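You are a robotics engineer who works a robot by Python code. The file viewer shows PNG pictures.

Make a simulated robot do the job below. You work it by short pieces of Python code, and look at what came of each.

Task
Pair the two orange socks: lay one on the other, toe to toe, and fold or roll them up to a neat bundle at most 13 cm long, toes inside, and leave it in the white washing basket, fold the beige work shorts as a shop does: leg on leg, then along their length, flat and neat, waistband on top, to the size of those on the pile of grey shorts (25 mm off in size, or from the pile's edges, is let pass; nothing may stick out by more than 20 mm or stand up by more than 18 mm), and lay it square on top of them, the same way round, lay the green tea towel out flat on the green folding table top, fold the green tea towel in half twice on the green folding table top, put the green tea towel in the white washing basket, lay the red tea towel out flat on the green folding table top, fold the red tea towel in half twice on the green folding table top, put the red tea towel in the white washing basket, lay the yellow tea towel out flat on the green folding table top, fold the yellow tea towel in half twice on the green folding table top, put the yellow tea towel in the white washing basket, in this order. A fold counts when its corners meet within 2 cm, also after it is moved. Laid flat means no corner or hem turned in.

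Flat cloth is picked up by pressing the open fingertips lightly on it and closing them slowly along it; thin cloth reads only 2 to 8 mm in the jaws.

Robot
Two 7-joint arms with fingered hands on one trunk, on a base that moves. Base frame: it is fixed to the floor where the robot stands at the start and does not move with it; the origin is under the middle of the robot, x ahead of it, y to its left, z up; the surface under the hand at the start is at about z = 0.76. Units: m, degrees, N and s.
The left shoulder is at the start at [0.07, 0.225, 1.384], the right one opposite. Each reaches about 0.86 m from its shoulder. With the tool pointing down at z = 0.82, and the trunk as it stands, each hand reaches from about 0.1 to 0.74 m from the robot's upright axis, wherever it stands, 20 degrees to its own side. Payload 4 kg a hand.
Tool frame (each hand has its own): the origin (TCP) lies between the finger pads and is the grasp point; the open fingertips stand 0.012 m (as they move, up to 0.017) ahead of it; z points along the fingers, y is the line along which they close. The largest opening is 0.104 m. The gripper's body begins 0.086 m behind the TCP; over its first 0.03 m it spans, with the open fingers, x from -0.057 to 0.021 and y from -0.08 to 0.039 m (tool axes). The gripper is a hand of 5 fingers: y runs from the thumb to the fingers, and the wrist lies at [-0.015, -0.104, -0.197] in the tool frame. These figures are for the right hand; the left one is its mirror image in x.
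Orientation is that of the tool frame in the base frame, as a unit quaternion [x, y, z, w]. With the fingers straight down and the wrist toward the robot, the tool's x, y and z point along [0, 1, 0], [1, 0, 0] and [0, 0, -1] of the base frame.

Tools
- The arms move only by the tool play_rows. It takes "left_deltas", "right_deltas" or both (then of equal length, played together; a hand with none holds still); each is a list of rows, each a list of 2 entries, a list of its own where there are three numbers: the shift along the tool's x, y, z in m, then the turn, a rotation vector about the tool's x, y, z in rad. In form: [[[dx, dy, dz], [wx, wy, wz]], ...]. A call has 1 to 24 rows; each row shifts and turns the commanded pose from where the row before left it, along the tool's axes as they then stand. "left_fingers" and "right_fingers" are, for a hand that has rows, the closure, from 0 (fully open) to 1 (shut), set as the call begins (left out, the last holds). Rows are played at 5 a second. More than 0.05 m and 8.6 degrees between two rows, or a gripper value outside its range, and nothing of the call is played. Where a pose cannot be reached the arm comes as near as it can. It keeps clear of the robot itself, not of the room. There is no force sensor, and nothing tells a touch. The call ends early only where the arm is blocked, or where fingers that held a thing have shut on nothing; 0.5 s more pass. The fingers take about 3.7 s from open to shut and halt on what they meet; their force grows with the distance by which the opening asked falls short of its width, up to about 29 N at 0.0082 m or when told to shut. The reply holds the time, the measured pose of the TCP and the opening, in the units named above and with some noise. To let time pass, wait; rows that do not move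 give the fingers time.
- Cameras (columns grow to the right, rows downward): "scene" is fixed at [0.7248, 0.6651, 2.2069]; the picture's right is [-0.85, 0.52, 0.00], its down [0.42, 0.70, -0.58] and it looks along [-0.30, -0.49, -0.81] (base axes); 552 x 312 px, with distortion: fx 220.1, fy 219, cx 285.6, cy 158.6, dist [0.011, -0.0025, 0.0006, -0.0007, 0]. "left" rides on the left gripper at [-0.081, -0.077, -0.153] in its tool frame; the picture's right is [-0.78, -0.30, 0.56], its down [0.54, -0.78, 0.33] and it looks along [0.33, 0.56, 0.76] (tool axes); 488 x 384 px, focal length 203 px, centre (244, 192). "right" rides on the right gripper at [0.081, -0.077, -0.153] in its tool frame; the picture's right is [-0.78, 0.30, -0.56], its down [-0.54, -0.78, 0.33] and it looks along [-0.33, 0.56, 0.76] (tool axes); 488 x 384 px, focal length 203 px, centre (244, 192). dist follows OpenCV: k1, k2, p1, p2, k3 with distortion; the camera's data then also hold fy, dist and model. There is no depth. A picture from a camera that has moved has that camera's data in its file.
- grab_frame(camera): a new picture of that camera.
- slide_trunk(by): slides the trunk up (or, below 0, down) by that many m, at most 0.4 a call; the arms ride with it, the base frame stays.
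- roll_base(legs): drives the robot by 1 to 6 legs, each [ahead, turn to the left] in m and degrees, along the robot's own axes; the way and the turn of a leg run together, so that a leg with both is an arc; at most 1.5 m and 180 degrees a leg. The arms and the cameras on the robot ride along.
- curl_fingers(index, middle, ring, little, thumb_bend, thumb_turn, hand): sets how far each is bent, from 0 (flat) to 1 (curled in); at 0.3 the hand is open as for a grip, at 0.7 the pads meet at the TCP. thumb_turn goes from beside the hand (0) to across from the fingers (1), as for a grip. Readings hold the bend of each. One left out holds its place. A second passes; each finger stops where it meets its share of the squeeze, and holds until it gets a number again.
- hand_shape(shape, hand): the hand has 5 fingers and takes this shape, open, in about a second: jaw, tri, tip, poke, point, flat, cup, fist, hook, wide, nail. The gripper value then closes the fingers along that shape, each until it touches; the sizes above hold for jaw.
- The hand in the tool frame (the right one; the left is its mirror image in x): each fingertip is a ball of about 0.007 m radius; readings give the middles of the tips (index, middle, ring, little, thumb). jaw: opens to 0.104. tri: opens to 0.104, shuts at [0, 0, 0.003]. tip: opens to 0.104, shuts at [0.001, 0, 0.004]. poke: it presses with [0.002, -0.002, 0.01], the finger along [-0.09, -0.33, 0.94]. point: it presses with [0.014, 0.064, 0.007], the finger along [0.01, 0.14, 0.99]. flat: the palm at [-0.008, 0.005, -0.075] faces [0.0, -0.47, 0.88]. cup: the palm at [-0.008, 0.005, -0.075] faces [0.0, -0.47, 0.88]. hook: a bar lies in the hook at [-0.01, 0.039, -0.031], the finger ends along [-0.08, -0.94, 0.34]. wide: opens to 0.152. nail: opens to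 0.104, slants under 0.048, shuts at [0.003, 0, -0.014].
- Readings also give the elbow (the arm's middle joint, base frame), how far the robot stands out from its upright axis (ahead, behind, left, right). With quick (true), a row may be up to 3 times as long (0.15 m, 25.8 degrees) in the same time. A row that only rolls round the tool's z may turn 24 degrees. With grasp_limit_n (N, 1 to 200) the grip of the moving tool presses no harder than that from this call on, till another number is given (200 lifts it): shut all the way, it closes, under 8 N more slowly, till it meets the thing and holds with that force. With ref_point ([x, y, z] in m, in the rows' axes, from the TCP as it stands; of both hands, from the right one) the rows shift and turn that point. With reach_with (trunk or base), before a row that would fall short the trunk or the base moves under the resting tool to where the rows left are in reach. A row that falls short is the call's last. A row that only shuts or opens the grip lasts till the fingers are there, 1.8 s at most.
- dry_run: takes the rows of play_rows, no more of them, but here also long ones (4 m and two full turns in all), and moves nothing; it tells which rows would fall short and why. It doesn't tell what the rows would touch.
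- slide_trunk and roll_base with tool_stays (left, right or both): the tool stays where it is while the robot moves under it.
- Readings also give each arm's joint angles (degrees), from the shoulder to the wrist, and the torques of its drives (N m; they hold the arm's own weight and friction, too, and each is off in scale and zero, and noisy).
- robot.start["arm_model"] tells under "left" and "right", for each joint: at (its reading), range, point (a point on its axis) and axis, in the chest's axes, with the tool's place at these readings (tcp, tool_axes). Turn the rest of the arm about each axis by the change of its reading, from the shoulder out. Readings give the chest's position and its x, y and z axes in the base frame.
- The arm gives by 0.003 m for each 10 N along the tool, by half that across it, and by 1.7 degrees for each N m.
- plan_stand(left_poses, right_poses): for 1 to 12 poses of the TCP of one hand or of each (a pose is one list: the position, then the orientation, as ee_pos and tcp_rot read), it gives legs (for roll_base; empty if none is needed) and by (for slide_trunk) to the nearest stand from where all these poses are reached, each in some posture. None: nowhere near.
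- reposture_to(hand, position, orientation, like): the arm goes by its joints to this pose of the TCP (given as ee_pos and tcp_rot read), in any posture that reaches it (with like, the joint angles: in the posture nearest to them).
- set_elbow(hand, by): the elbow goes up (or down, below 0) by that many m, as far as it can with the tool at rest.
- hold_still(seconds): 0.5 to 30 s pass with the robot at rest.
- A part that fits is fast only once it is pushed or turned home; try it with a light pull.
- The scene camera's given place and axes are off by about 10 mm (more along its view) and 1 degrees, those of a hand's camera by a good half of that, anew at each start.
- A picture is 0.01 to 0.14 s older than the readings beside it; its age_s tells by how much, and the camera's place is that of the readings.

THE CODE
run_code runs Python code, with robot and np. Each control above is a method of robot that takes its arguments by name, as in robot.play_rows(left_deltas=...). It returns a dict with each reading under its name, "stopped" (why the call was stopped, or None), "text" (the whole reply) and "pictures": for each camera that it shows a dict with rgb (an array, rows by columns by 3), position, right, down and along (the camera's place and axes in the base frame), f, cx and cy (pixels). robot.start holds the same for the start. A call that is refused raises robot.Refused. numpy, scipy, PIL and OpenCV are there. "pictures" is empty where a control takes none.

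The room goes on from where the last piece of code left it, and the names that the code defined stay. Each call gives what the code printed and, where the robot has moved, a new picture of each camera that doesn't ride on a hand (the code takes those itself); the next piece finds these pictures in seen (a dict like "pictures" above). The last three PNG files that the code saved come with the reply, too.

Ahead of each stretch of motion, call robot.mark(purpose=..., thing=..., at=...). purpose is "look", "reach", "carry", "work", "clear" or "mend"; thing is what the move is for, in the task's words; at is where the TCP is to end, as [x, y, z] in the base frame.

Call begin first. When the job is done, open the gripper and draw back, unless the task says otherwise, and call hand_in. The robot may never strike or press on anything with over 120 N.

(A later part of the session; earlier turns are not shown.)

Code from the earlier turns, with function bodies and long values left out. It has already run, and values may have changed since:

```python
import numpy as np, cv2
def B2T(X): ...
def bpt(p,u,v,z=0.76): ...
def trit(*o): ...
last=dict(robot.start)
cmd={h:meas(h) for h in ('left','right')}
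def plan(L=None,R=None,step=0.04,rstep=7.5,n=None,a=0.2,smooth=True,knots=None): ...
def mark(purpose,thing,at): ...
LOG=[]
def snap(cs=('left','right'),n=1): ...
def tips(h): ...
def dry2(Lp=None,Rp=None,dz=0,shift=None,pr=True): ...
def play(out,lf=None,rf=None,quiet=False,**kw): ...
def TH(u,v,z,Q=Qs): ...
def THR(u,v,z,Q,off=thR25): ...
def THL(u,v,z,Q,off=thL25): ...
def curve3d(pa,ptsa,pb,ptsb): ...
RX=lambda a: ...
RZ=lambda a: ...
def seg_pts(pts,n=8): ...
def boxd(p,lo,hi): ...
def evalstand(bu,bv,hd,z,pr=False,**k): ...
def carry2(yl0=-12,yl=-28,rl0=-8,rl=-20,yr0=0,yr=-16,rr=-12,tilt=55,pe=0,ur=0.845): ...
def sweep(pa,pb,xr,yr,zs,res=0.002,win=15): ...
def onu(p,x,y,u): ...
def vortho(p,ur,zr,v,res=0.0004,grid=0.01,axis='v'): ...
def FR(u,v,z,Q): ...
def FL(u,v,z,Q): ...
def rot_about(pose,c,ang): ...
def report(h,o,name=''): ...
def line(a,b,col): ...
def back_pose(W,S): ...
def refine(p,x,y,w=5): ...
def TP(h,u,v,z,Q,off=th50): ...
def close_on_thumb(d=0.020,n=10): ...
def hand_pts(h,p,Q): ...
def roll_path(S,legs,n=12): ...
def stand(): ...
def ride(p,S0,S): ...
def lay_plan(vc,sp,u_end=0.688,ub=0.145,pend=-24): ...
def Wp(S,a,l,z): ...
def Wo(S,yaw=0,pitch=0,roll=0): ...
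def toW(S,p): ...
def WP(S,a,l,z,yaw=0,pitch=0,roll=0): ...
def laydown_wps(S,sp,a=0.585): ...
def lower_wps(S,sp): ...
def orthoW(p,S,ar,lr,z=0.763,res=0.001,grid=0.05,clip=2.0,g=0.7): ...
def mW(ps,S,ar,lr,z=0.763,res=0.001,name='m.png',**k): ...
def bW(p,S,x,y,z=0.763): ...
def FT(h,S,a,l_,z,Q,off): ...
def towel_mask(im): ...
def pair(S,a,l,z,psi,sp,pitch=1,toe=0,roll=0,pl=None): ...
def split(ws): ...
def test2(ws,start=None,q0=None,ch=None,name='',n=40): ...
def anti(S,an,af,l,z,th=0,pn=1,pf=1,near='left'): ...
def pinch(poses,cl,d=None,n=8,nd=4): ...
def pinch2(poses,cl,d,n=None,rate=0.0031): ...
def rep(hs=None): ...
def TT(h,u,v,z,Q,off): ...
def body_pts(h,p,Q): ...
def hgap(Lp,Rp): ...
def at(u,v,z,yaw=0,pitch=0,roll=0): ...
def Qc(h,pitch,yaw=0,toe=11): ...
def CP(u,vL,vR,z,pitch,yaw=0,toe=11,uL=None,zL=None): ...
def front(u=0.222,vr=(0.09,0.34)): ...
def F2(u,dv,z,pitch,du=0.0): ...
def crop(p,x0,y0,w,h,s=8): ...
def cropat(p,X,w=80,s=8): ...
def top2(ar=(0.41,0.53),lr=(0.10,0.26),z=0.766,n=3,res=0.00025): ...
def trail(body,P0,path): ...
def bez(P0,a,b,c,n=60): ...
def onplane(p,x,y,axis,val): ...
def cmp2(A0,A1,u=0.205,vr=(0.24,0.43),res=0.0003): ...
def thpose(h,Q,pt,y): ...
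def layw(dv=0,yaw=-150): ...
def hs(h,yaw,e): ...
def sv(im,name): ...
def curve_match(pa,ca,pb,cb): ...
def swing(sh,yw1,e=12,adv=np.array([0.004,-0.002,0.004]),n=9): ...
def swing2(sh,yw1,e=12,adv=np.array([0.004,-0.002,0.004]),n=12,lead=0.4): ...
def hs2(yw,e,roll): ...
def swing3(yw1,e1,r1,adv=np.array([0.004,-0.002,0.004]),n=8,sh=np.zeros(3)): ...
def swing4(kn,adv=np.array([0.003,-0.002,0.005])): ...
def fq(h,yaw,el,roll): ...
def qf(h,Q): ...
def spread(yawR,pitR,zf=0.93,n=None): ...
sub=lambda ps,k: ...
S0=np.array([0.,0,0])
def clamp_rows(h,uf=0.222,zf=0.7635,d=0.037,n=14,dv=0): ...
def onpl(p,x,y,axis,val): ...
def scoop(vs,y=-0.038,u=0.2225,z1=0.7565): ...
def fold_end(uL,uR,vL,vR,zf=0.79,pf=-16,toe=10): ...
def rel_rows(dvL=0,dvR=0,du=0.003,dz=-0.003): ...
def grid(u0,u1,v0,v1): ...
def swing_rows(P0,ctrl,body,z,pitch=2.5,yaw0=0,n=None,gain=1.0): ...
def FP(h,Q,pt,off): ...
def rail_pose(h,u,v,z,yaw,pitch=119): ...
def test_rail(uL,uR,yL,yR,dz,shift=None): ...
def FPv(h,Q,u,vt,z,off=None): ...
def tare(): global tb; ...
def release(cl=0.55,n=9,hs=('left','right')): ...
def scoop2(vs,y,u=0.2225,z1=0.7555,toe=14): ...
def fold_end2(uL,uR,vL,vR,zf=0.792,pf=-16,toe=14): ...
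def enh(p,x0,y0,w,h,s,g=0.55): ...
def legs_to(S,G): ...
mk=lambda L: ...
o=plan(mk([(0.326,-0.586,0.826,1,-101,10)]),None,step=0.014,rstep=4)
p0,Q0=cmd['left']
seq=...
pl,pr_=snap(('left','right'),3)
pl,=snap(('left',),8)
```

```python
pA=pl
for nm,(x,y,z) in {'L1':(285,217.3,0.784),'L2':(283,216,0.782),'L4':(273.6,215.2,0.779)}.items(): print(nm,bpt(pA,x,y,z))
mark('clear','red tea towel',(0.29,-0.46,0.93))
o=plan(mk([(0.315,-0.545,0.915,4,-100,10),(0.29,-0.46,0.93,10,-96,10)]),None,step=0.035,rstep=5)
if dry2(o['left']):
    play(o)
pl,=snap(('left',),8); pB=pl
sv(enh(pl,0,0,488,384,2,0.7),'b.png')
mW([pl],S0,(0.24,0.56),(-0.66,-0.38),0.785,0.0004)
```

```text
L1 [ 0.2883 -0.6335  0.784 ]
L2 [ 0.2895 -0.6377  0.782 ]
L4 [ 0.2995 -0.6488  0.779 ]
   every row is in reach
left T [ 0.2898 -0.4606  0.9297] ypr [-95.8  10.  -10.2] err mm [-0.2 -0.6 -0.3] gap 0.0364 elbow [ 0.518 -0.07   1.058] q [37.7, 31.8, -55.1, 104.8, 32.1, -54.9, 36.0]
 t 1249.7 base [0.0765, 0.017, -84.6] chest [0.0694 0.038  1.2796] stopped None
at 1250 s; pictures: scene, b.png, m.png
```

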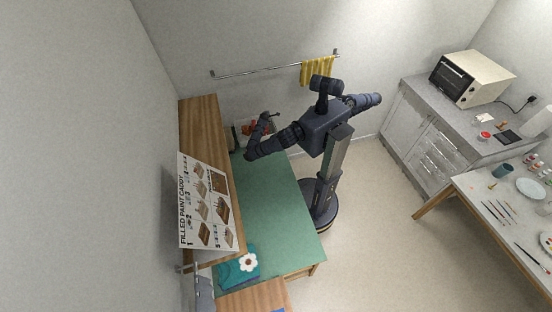

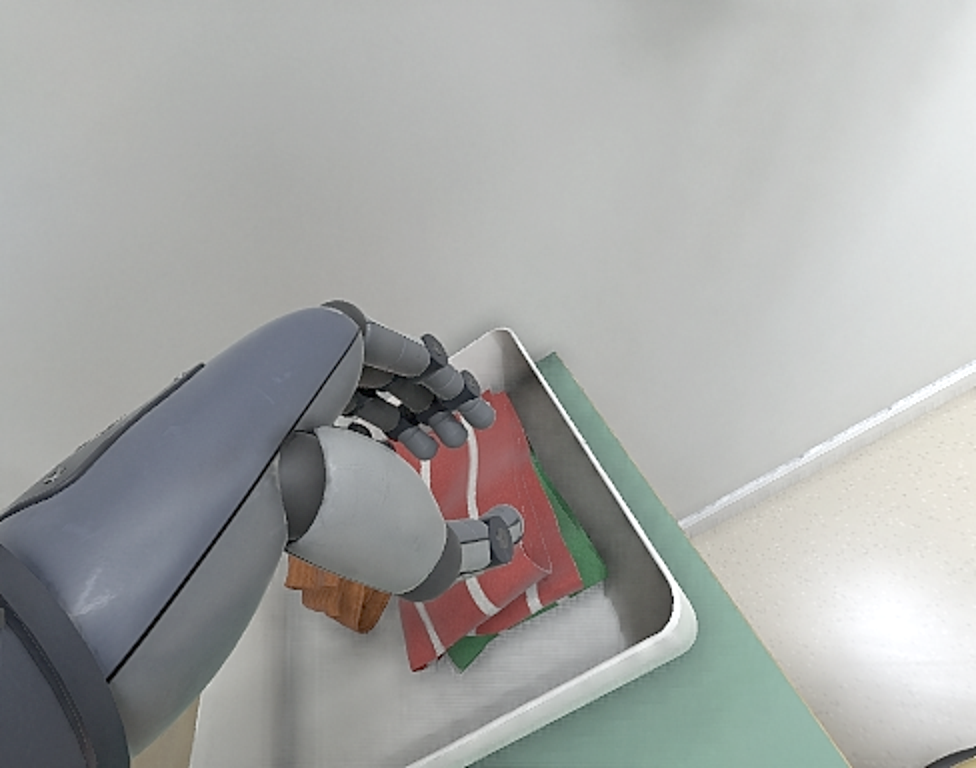

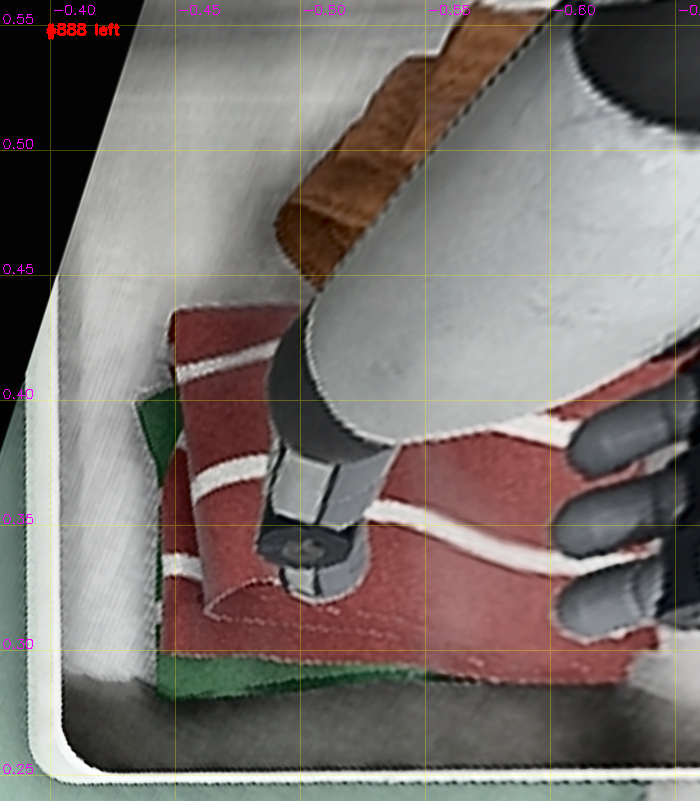

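```python
sv(crop(pB,225,180,50,45,18),'a.png'); sv(crop(pB,195,255,120,90,8),'b.png'); sv(crop(pA,250,205,50,45,18),'c.png')
```

```text
at 1250 s; pictures: a.png, b.png, c.png
```

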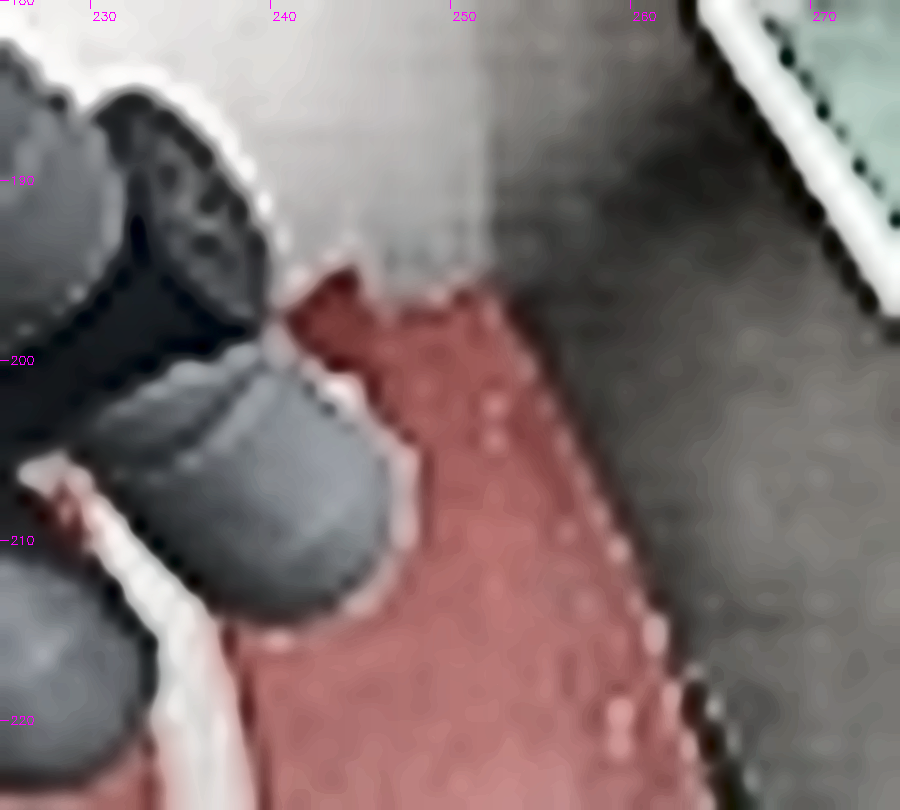

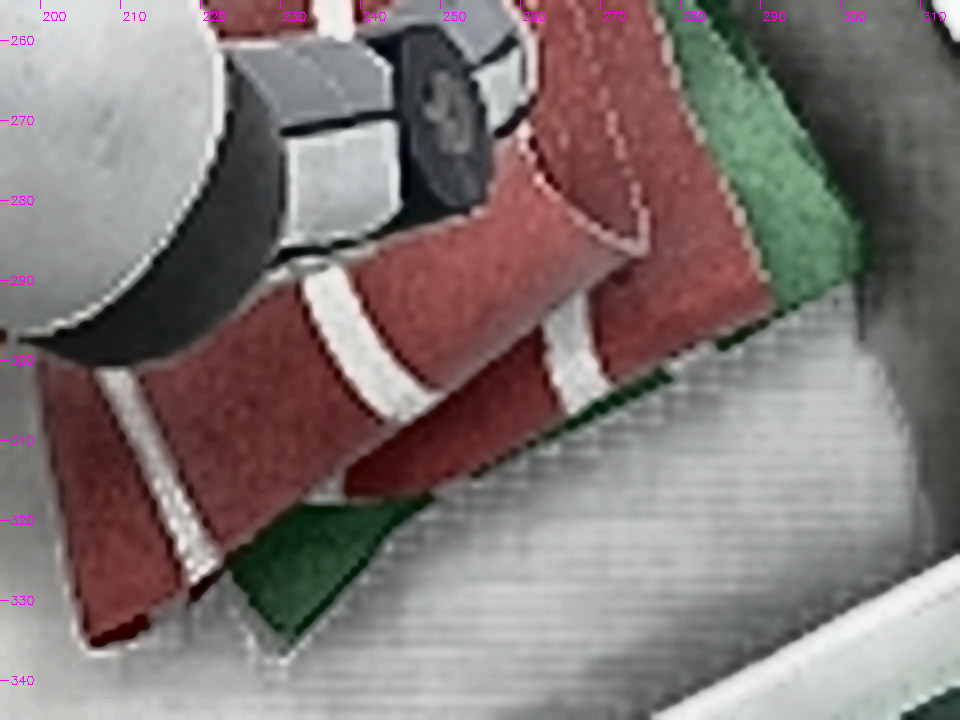

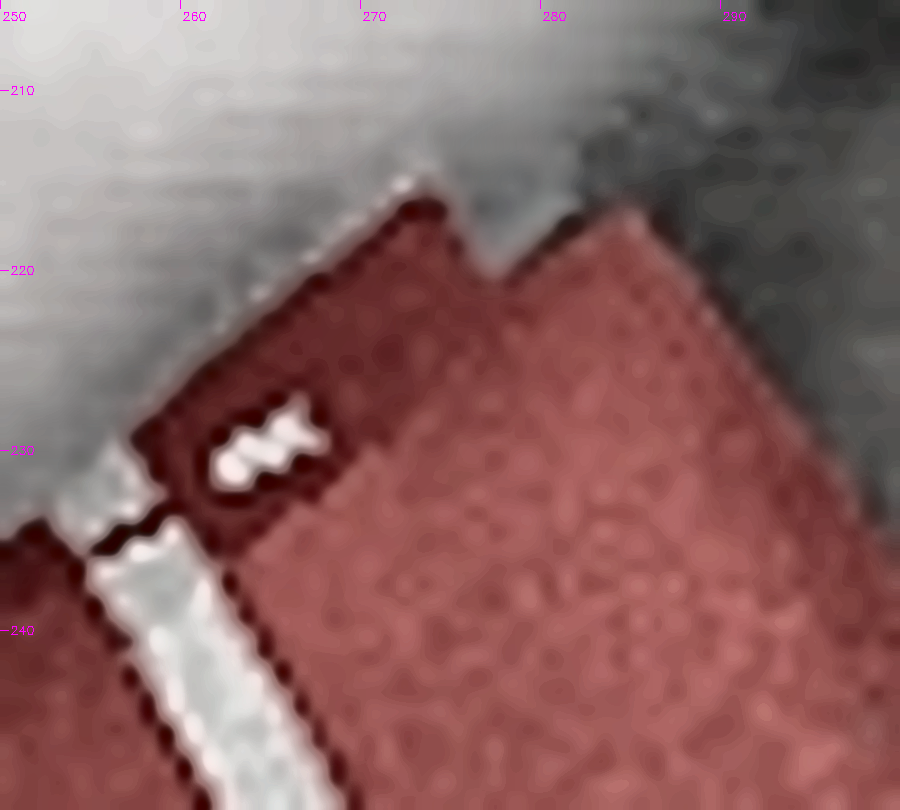

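```python
c4=trit((pA,273.1,214.9),(pB,244.05,194.05)); c2=trit((pA,284.2,215.6),(pB,251.4,195.05))
print(c4,c2,np.linalg.norm(c4[0]-c2[0]))
z=0.785
for nm,(x,y) in {'L4 stripe end':(254,230.5),'L1 stripe end':(256.8,234.5),'mid stripe':(264,229),'L1 hem a':(263,235),'L1 hem b':(271,229),'L1 hem c':(277,223)}.items(): print(nm,bpt(pA,x,y,z))
for nm,(x,y,z) in {'bottom tail':(291.5,293,0.778),'top tail':(275,286,0.79),'crease2 tail':(205.5,335,0.785)}.items(): print(nm,bpt(pB,x,y,z))
print(B2T(pA['position']),B2T(pB['position']))
im=pA['rgb'][205:275,250:320].astype(float); g=im[...,0]
g=cv2.resize(g,None,fx=12,fy=12,interpolation=cv2.INTER_CUBIC); sv(np.clip((g-85)*6,0,255).astype(np.uint8),'a.png')
```

```text
(array([ 0.3002, -0.6474,  0.783 ]), [0.0006, 0.0006]) (array([ 0.2884, -0.6387,  0.7782]), [0.0006, 0.0006]) 0.015413920512130303
L4 stripe end [ 0.3344 -0.6449  0.785 ]
L1 stripe end [ 0.3339 -0.6374  0.785 ]
mid stripe [ 0.3212 -0.6376  0.785 ]
L1 hem a [ 0.3269 -0.6313  0.785 ]
L1 hem b [ 0.3131 -0.6314  0.785 ]
L1 hem c [ 0.3017 -0.6333  0.785 ]
bottom tail [ 0.3005 -0.4469  0.778 ]
top tail [ 0.3147 -0.4607  0.79  ]
crease2 tail [ 0.4362 -0.4507  0.785 ]
[ 0.2869 -0.5147  1.0431] [ 0.2465 -0.3604  1.0697]
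at 1250 s; pictures: a.png
```

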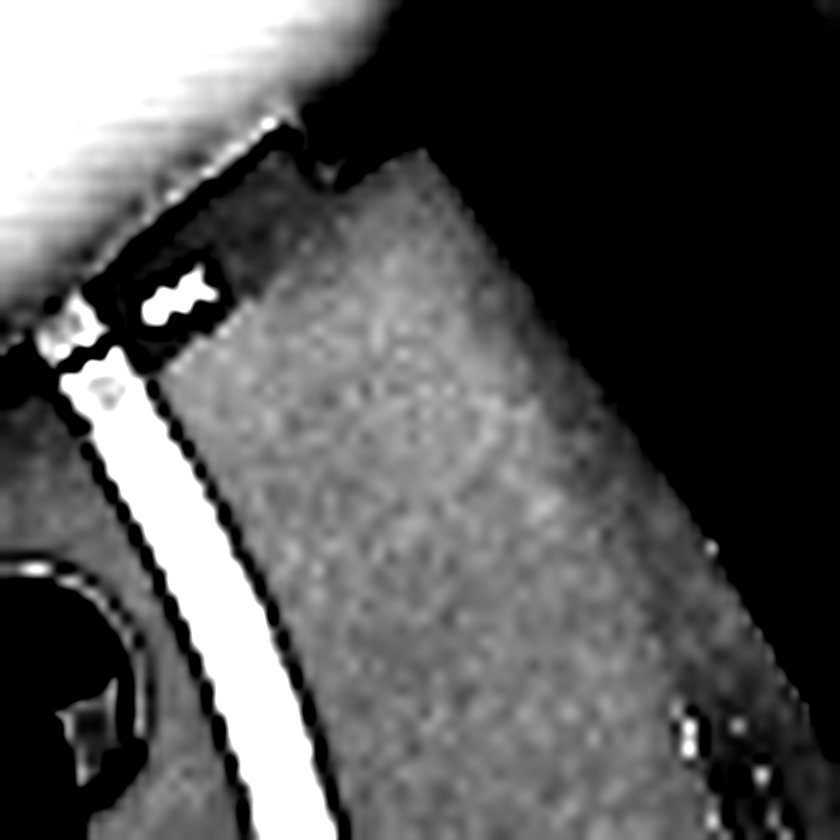

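```python
pR,=snap(('right',),8)
sv(crop(pR,0,130,110,70,9),'a.png'); sv(crop(pA,290,330,110,54,9),'b.png')
```

```text
at 1250 s; pictures: a.png, b.png
```

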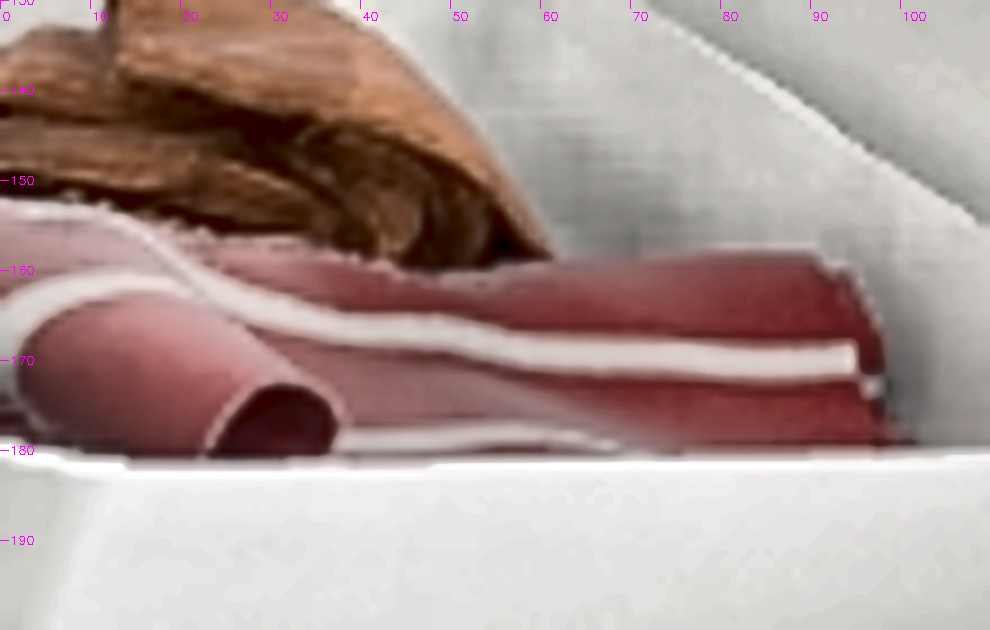

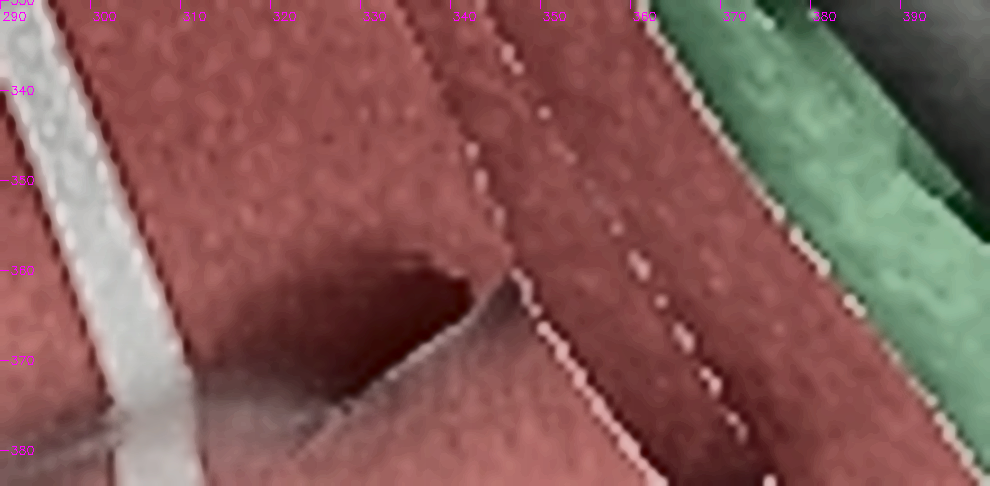

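```python
for x,y in ((31,172.2),(22.3,180),(38,177)): print(onpl(pR,x,y,0,0.32))
print('stripe top',onpl(pR,14,161,0,0.365),onpl(pR,0,166,0,0.365), onpl(pR,56,178,0,0.355), onpl(pR,40,179,0,0.36))
print('A',[bpt(pA,346.5,360,z) for z in (0.785,0.795,0.805)])
print('B',[bpt(pB,275,286,z) for z in (0.785,0.795,0.805)],[bpt(pB,260,272,z) for z in (0.785,0.795,0.805)])
print(B2T(pR['position']))
for i in range(len(LOG)-22,len(LOG)): print(i,LOG[i]['cam'],B2T(LOG[i]['position']))
```

```text
[ 0.32   -0.4716  0.8098]
[ 0.32   -0.4638  0.7948]
[ 0.32   -0.4836  0.8006]
stripe top [ 0.365  -0.4732  0.806 ] [ 0.365  -0.4582  0.7952] [ 0.355  -0.5392  0.7782] [ 0.36   -0.5162  0.773 ]
A [array([ 0.3233, -0.4821,  0.785 ]), array([ 0.3219, -0.4833,  0.795 ]), array([ 0.3205, -0.4846,  0.805 ])]
B [array([ 0.3159, -0.4625,  0.785 ]), array([ 0.3134, -0.4589,  0.795 ]), array([ 0.311 , -0.4554,  0.805 ])] [array([ 0.3285, -0.4902,  0.785 ]), array([ 0.3256, -0.4856,  0.795 ]), array([ 0.3227, -0.4811,  0.805 ])]
[-0.051  -0.2216  1.016 ]
868 scene [0.54   0.8196 2.2075]
869 left [ 0.392  -0.4319  1.0483]
870 right [-0.0508 -0.2213  1.0161]
871 scene [0.54   0.8196 2.2075]
872 left [ 0.3622 -0.2618  1.1426]
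873 right [-0.0507 -0.2214  1.0161]
874 scene [0.54   0.8196 2.2075]
875 left [ 0.3619 -0.4867  1.0547]
876 right [-0.0509 -0.2214  1.016 ]
877 scene [0.54   0.8196 2.2075]
878 left [ 0.3618 -0.4868  1.0551]
879 right [-0.0508 -0.2214  1.0161]
880 scene [0.54   0.8196 2.2075]
881 left [ 0.3351 -0.5042  1.0249]
882 right [-0.0508 -0.2213  1.0161]
883 left [ 0.2868 -0.5054  0.9776]
884 right [-0.0508 -0.2214  1.0161]
885 left [ 0.2869 -0.5147  1.0431]
886 right [-0.0509 -0.2213  1.016 ]
887 left [ 0.2869 -0.5147  1.0431]
888 left [ 0.2465 -0.3604  1.0697]
889 right [-0.051  -0.2216  1.016 ]
at 1250 s; pictures: none, as the robot has not moved
```

```python
print(last['left_fingertips'])
off=np.array(last['left_fingertips'][4])
W=[(0.333,-0.497,0.845,13),(0.340,-0.506,0.808,13),(0.340,-0.500,0.7945,13),(0.336,-0.480,0.7935,13),(0.330,-0.462,0.792,13)]
ps_=[FP('left',Qc('left',w[3],-94,10),w[:3],off) for w in W]
for p,Q in ps_:
    b=body_pts('left',p,Q); near=b[(b[:,1]>-0.40)]
    print(p.round(4),(p+np.array(last['left_fingertips'])@Q.T).round(3)[:4].tolist(),'min z near rim',near[:,2].min().round(3) if len(near) else None)
o=plan(ps_[:3],None,step=0.025,rstep=5); print(len(o['left'])); dry2(o['left']+ps_[3:])
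```

```text
[[-0.0059, 0.0247, 0.0041], [0.0103, 0.0241, 0.0036], [0.0267, 0.0243, 0.0001], [0.0421, 0.0278, -0.0113], [-0.0002, -0.0254, 0.003]]
[ 0.332  -0.5211  0.8536] [[0.324, -0.545, 0.856], [0.34, -0.546, 0.854], [0.357, -0.548, 0.854], [0.374, -0.55, 0.864]] min z near rim 0.963
[ 0.339  -0.5301  0.8166] [[0.331, -0.554, 0.819], [0.347, -0.555, 0.817], [0.364, -0.557, 0.817], [0.381, -0.559, 0.827]] min z near rim 0.926
[ 0.339  -0.5241  0.8031] [[0.331, -0.548, 0.806], [0.347, -0.549, 0.803], [0.364, -0.551, 0.804], [0.381, -0.553, 0.813]] min z near rim 0.912
[ 0.335  -0.5041  0.8021] [[0.327, -0.528, 0.805], [0.343, -0.529, 0.802], [0.36, -0.531, 0.803], [0.377, -0.533, 0.812]] min z near rim 0.903
[ 0.329  -0.4861  0.8006] [[0.321, -0.51, 0.803], [0.337, -0.511, 0.801], [0.354, -0.513, 0.801], [0.371, -0.515, 0.811]] min z near rim 0.859
9
   every row is in reach
at 1250 s; pictures: scene
```

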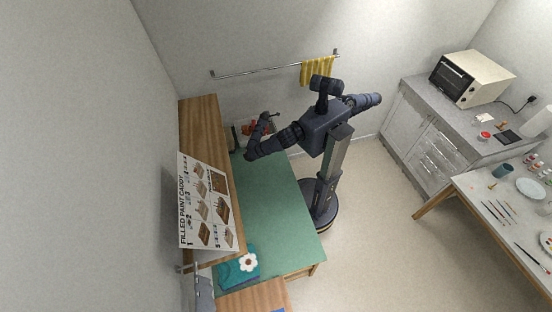

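```python
mark('mend','red tea towel',ps_[-1][0])
play(o,quiet=True)
pl,pr_=snap(('left','right'),3)
sv(enh(pl,170,170,200,200,4,0.7),'a.png'); sv(enh(pr_,0,100,130,100,7,0.7),'b.png')
```

```text
at 1252 s; pictures: scene, a.png, b.png
```

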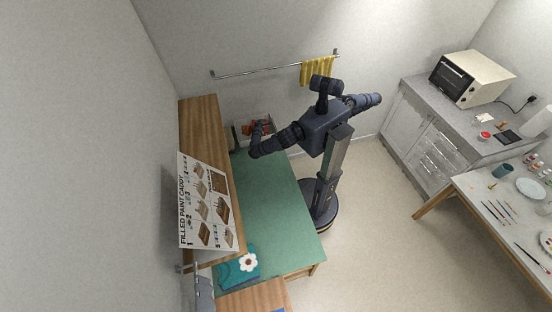

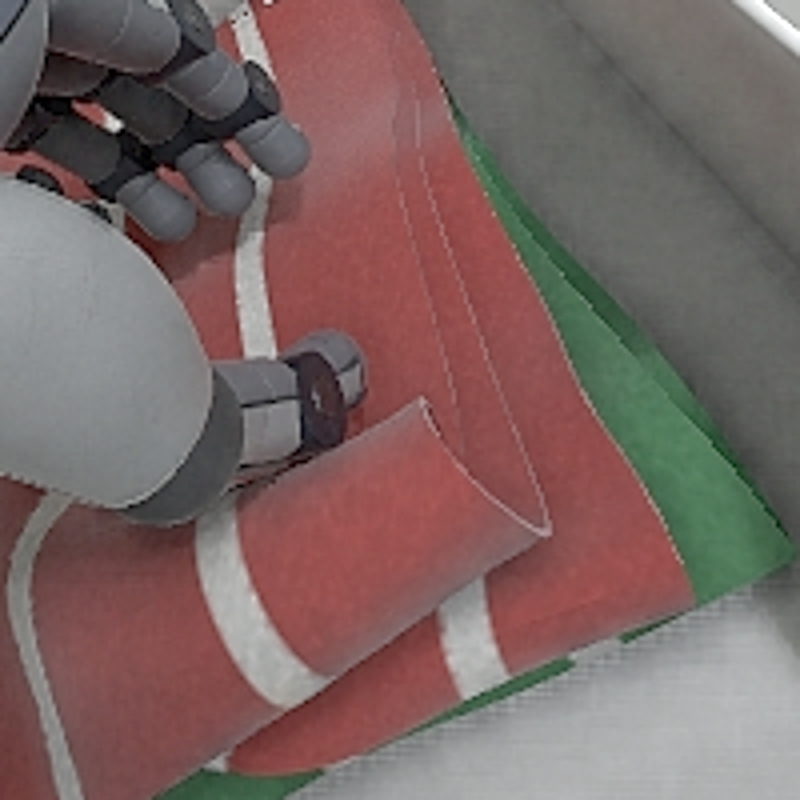

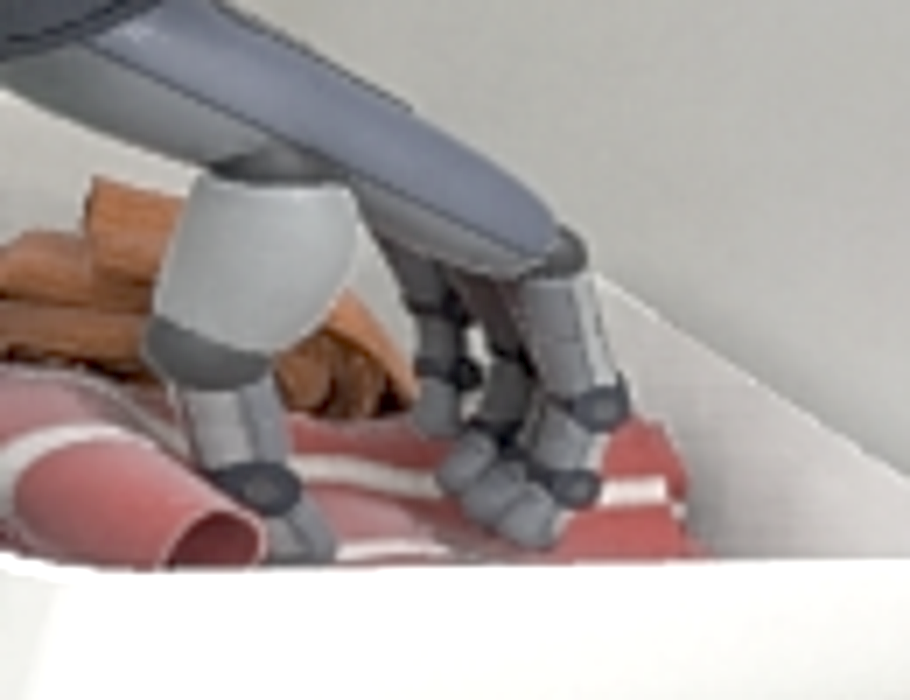

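```python
o=plan(ps_[3:],None,step=0.009,rstep=5); print(len(o['left']))
play(o,quiet=True)
pl,pr_=snap(('left','right'),3)
sv(enh(pl,170,170,200,200,4,0.7),'a.png'); sv(enh(pr_,0,100,130,100,7,0.7),'b.png')
```

```text
6
at 1253 s; pictures: scene, a.png, b.png
```

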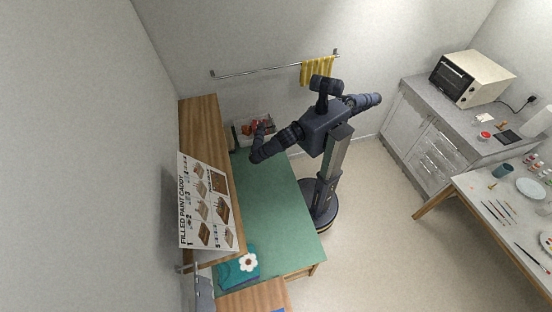

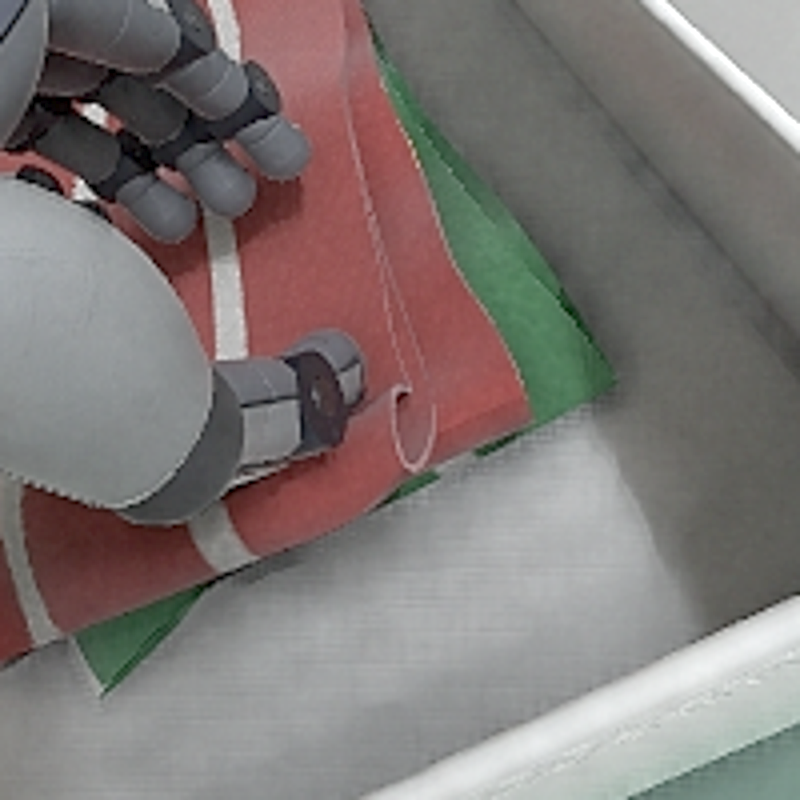

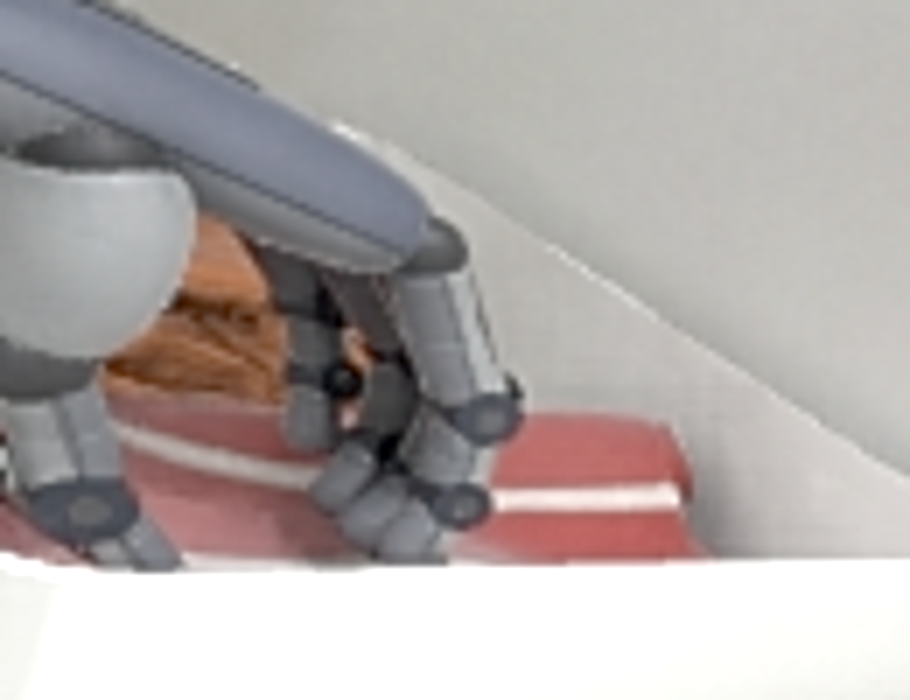

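```python
print([bpt(pl,273.3,287,z) for z in (0.782,0.788,0.794)], bpt(pl,301.5,275,0.778), bpt(pl,270,266.5,0.795), bpt(pl,278.3,272,0.78)); print(tips('left')[4])
sv(crop(pl,235,235,90,75,10),'a.png')
```

```text
[array([ 0.3234, -0.4445,  0.782 ]), array([ 0.3218, -0.442 ,  0.788 ]), array([ 0.3202, -0.4396,  0.794 ])] [ 0.3008 -0.4445  0.778 ] [ 0.3169 -0.4533  0.795 ] [ 0.3159 -0.4537  0.78  ]
[ 0.3298 -0.4636  0.7918]
at 1253 s; pictures: a.png
```

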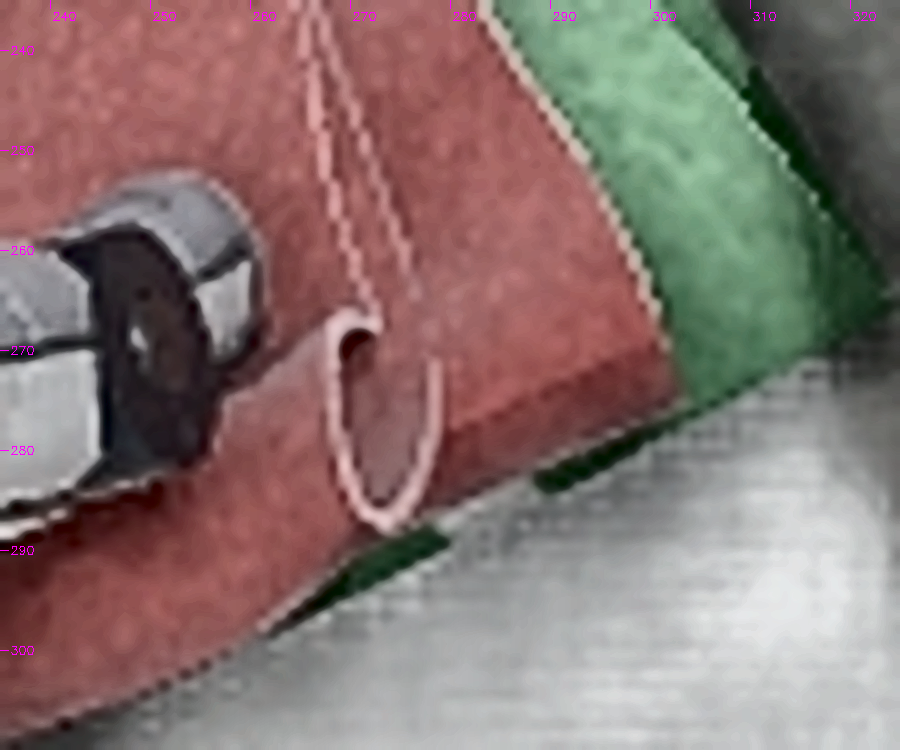

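```python
Qt=Qc('left',13,-94,10)
seq=[FP('left',Qt,w,off) for w in ((0.328,-0.459,0.7895),(0.324,-0.457,0.788),(0.319,-0.456,0.7875),(0.314,-0.456,0.7875))]
play({'left':seq},quiet=True)
pl,=snap(('left',),3)
sv(crop(pl,215,215,110,95,8),'a.png'); sv(enh(pl,100,100,300,284,3,0.7),'b.png')
```

```text
at 1255 s; pictures: scene, a.png, b.png
```

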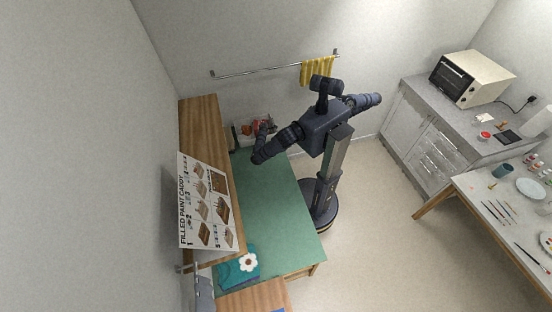

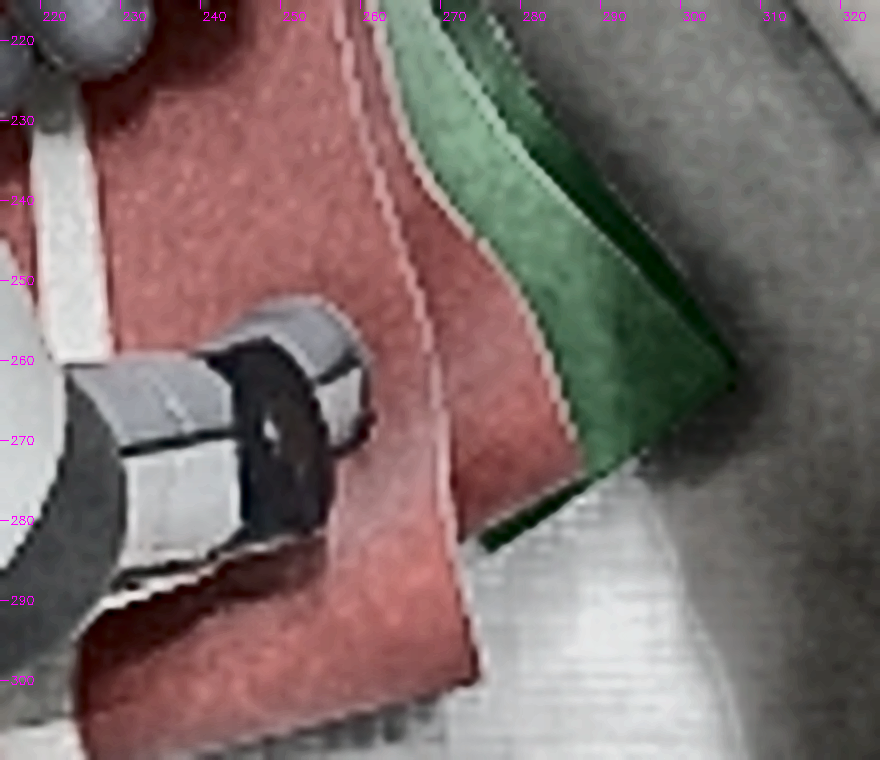

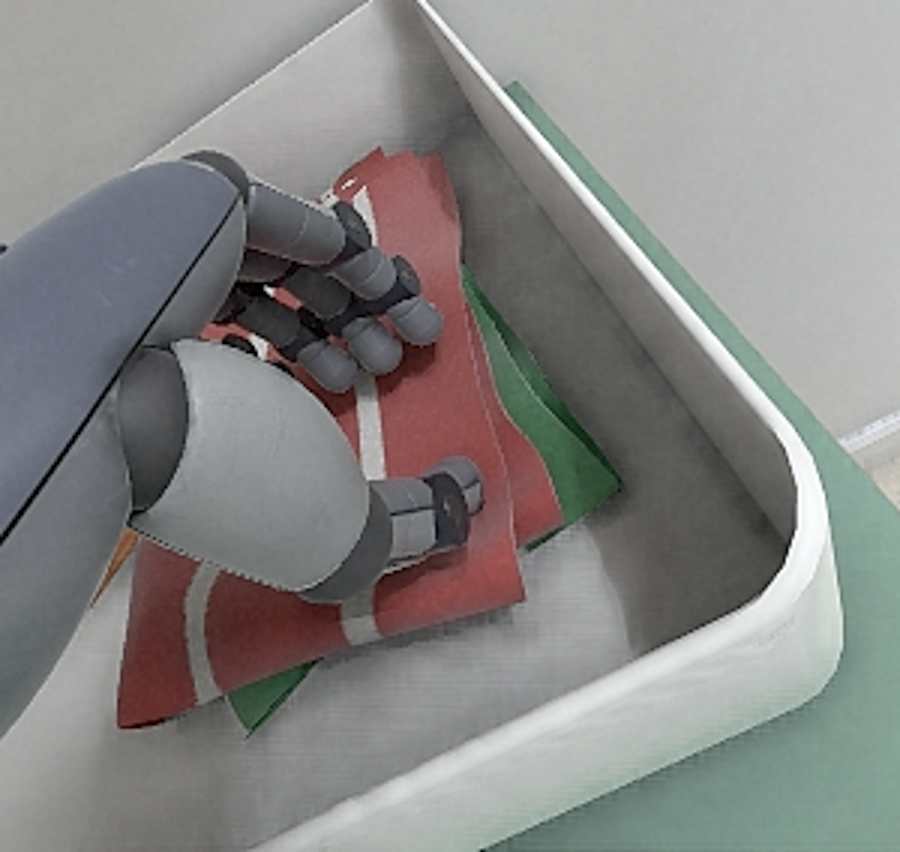

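```python
pl,=snap(('left',),8)
print([bpt(pl,274.5,299.7,z) for z in (0.775,0.782,0.788)], bpt(pl,287.5,273.5,0.778),bpt(pl,306.5,260.5,0.772))
sv(crop(pl,200,140,70,60,13),'a.png')
mW([pl],S0,(0.24,0.48),(-0.66,-0.40),0.78,0.0003)
```

```text
[array([ 0.3106, -0.4304,  0.775 ]), array([ 0.3086, -0.428 ,  0.782 ]), array([ 0.3069, -0.4259,  0.788 ])] [ 0.2933 -0.4417  0.778 ] [ 0.2766 -0.4464  0.772 ]
at 1255 s; pictures: a.png, m.png
```

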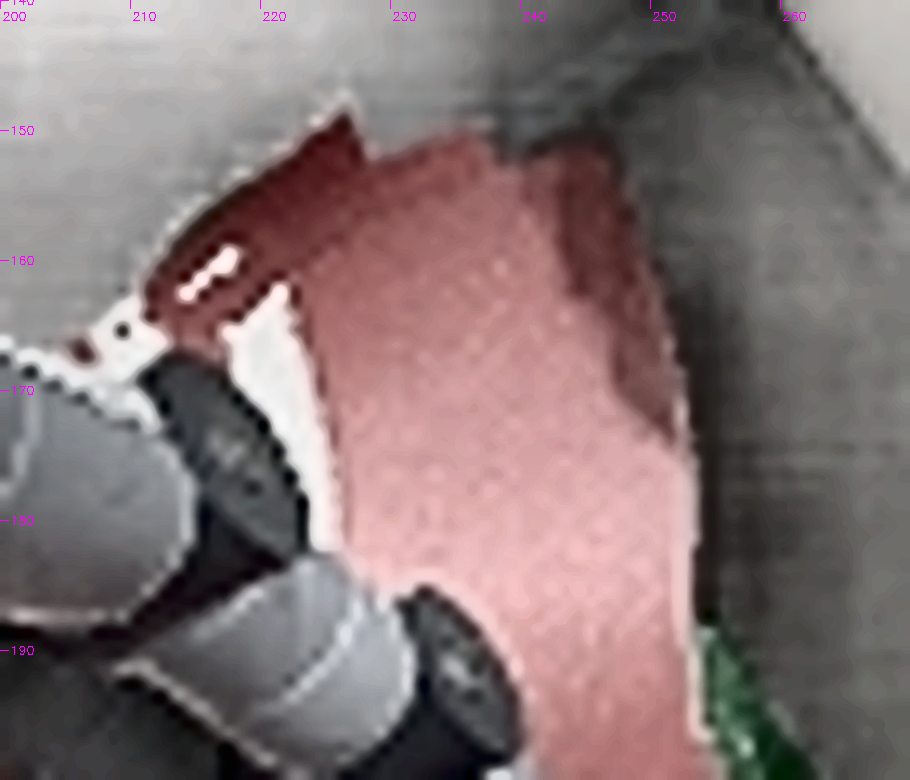

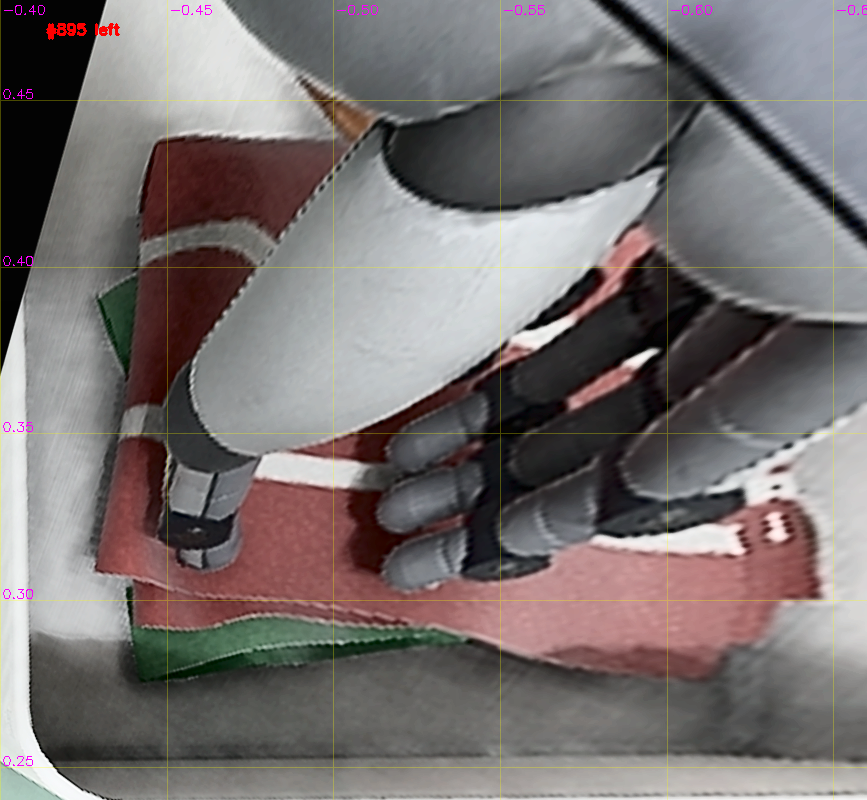

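```python
p0,Q0=cmd['left']
mark('mend','red tea towel',(0.325,-0.585,0.86))
o=plan([(p0+[0,0,0.03],Q0),(np.array([0.318,-0.53,0.856]),Qc('left',8,-97,10)),(np.array([0.326,-0.575,0.862]),Qc('left',3,-100,10))],None,step=0.025,rstep=5)
if dry2(o['left']): play(o)
pl,=snap(('left',),8); pC=pl
sv(crop(pl,225,175,110,110,8),'a.png'); sv(enh(pl,100,100,300,284,3,0.7),'b.png')
mW([pl],S0,(0.24,0.48),(-0.66,-0.40),0.782,0.0003)
```

```text
every row is in reach
left T [ 0.3257 -0.576   0.8612] ypr [-100.3    3.1  -10.3] err mm [-0.3 -1.  -0.8] gap 0.0364 elbow [ 0.461 -0.172  1.091] q [52.4, 15.5, -60.8, 58.2, 57.9, -43.4, 4.9]
 t 1256.9 base [0.0765, 0.0171, -84.6] chest [0.0695 0.0383 1.2803] stopped None
at 1257 s; pictures: scene, a.png, b.png, m.png
```

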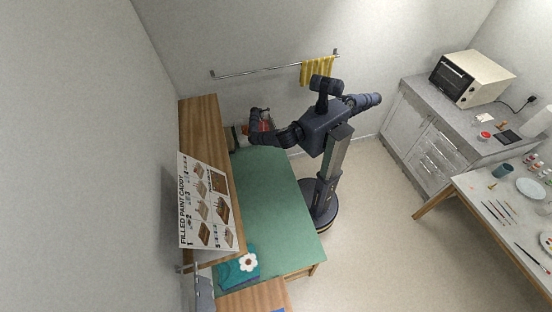

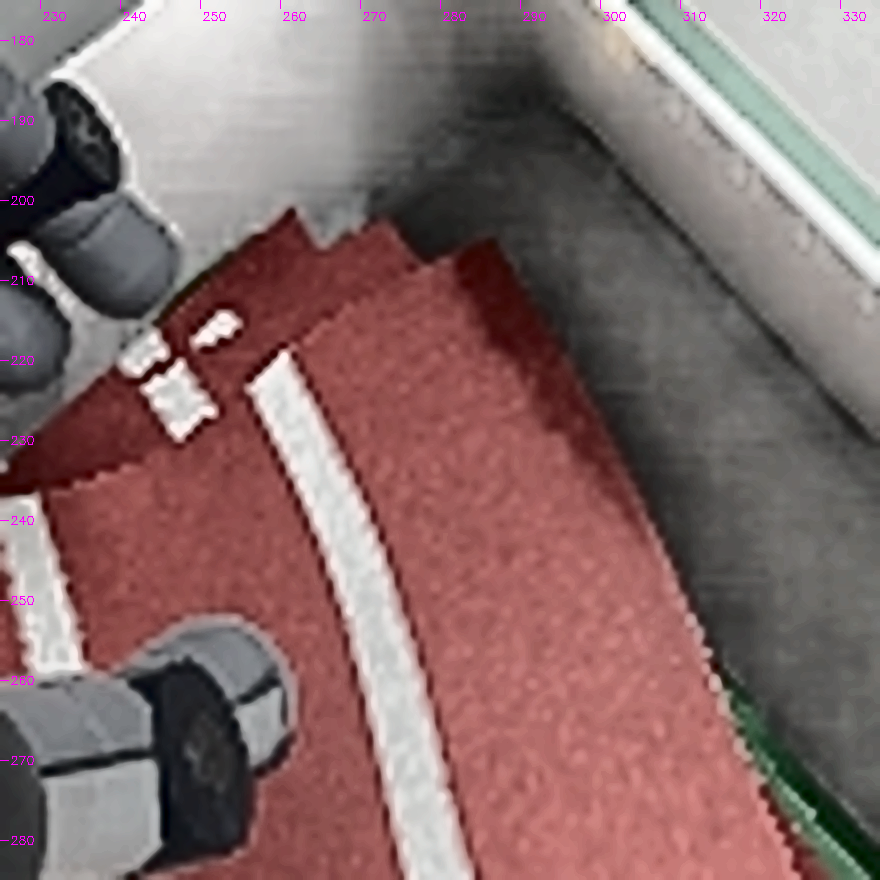

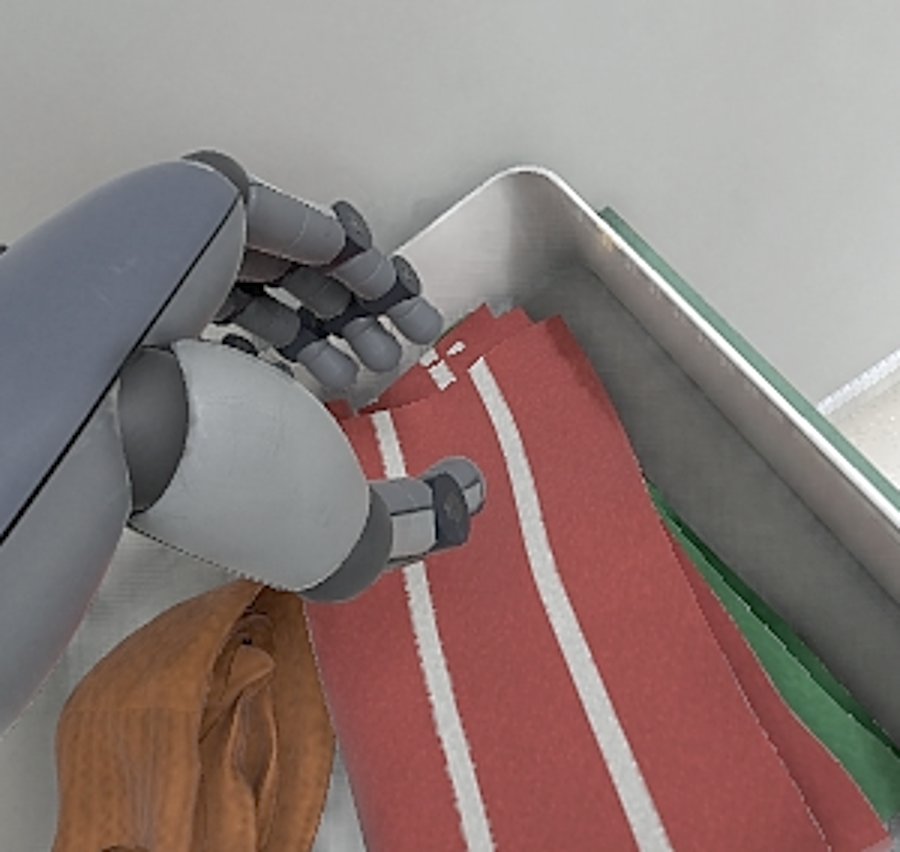

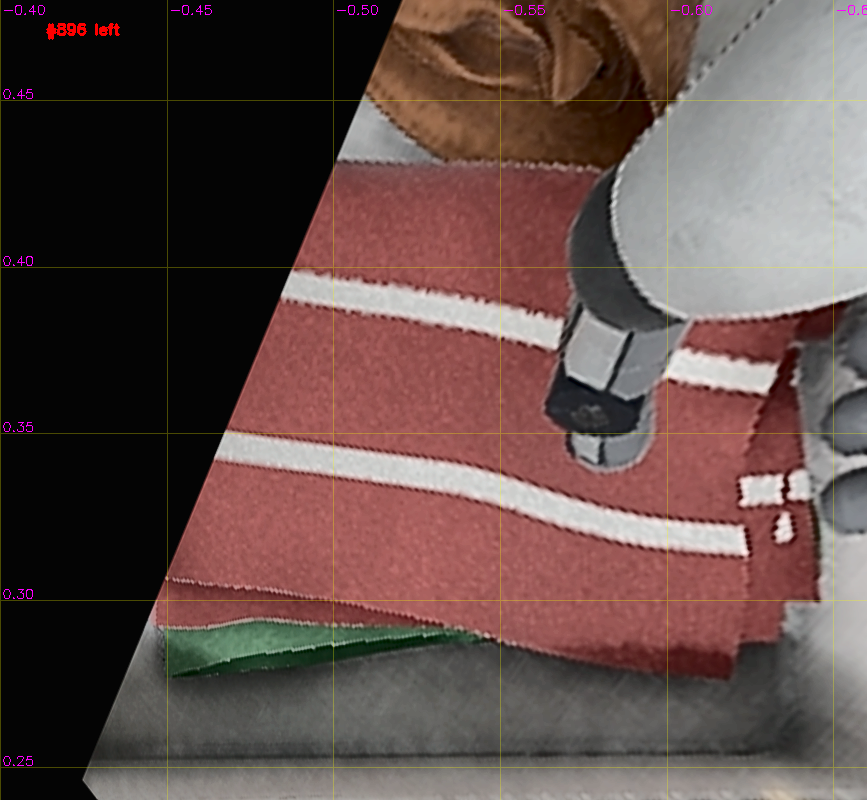

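```python
p895=LOG[895]
print('L1 stripe end',trit((pC,258,220.5),(p895,219,163.3)))
print('L1 corner',trit((pC,286.2,204.2),(p895,246,150.5)))
print('L3 corner',trit((pC,272.5,202),(p895,236,149.5)))
print('L4 corner',trit((pC,261,200.3),(p895,226,147.8)))
print('L1 stripe mid', [bpt(pC,270,250,z) for z in (0.78,0.79)])
pR,=snap(('right',),8); sv(crop(pR,0,130,110,70,9),'a.png')
```

```text
L1 stripe end (array([ 0.3189, -0.6266,  0.7781]), [0.0005, 0.0005])
L1 corner (array([ 0.2764, -0.6245,  0.7728]), [0.0006, 0.0006])
L3 corner (array([ 0.2888, -0.6388,  0.7745]), [0.0003, 0.0003])
L4 corner (array([ 0.3002, -0.6478,  0.781 ]), [0.0005, 0.0005])
L1 stripe mid [array([ 0.3246, -0.5835,  0.78  ]), array([ 0.323 , -0.5795,  0.79  ])]
at 1257 s; pictures: a.png
```

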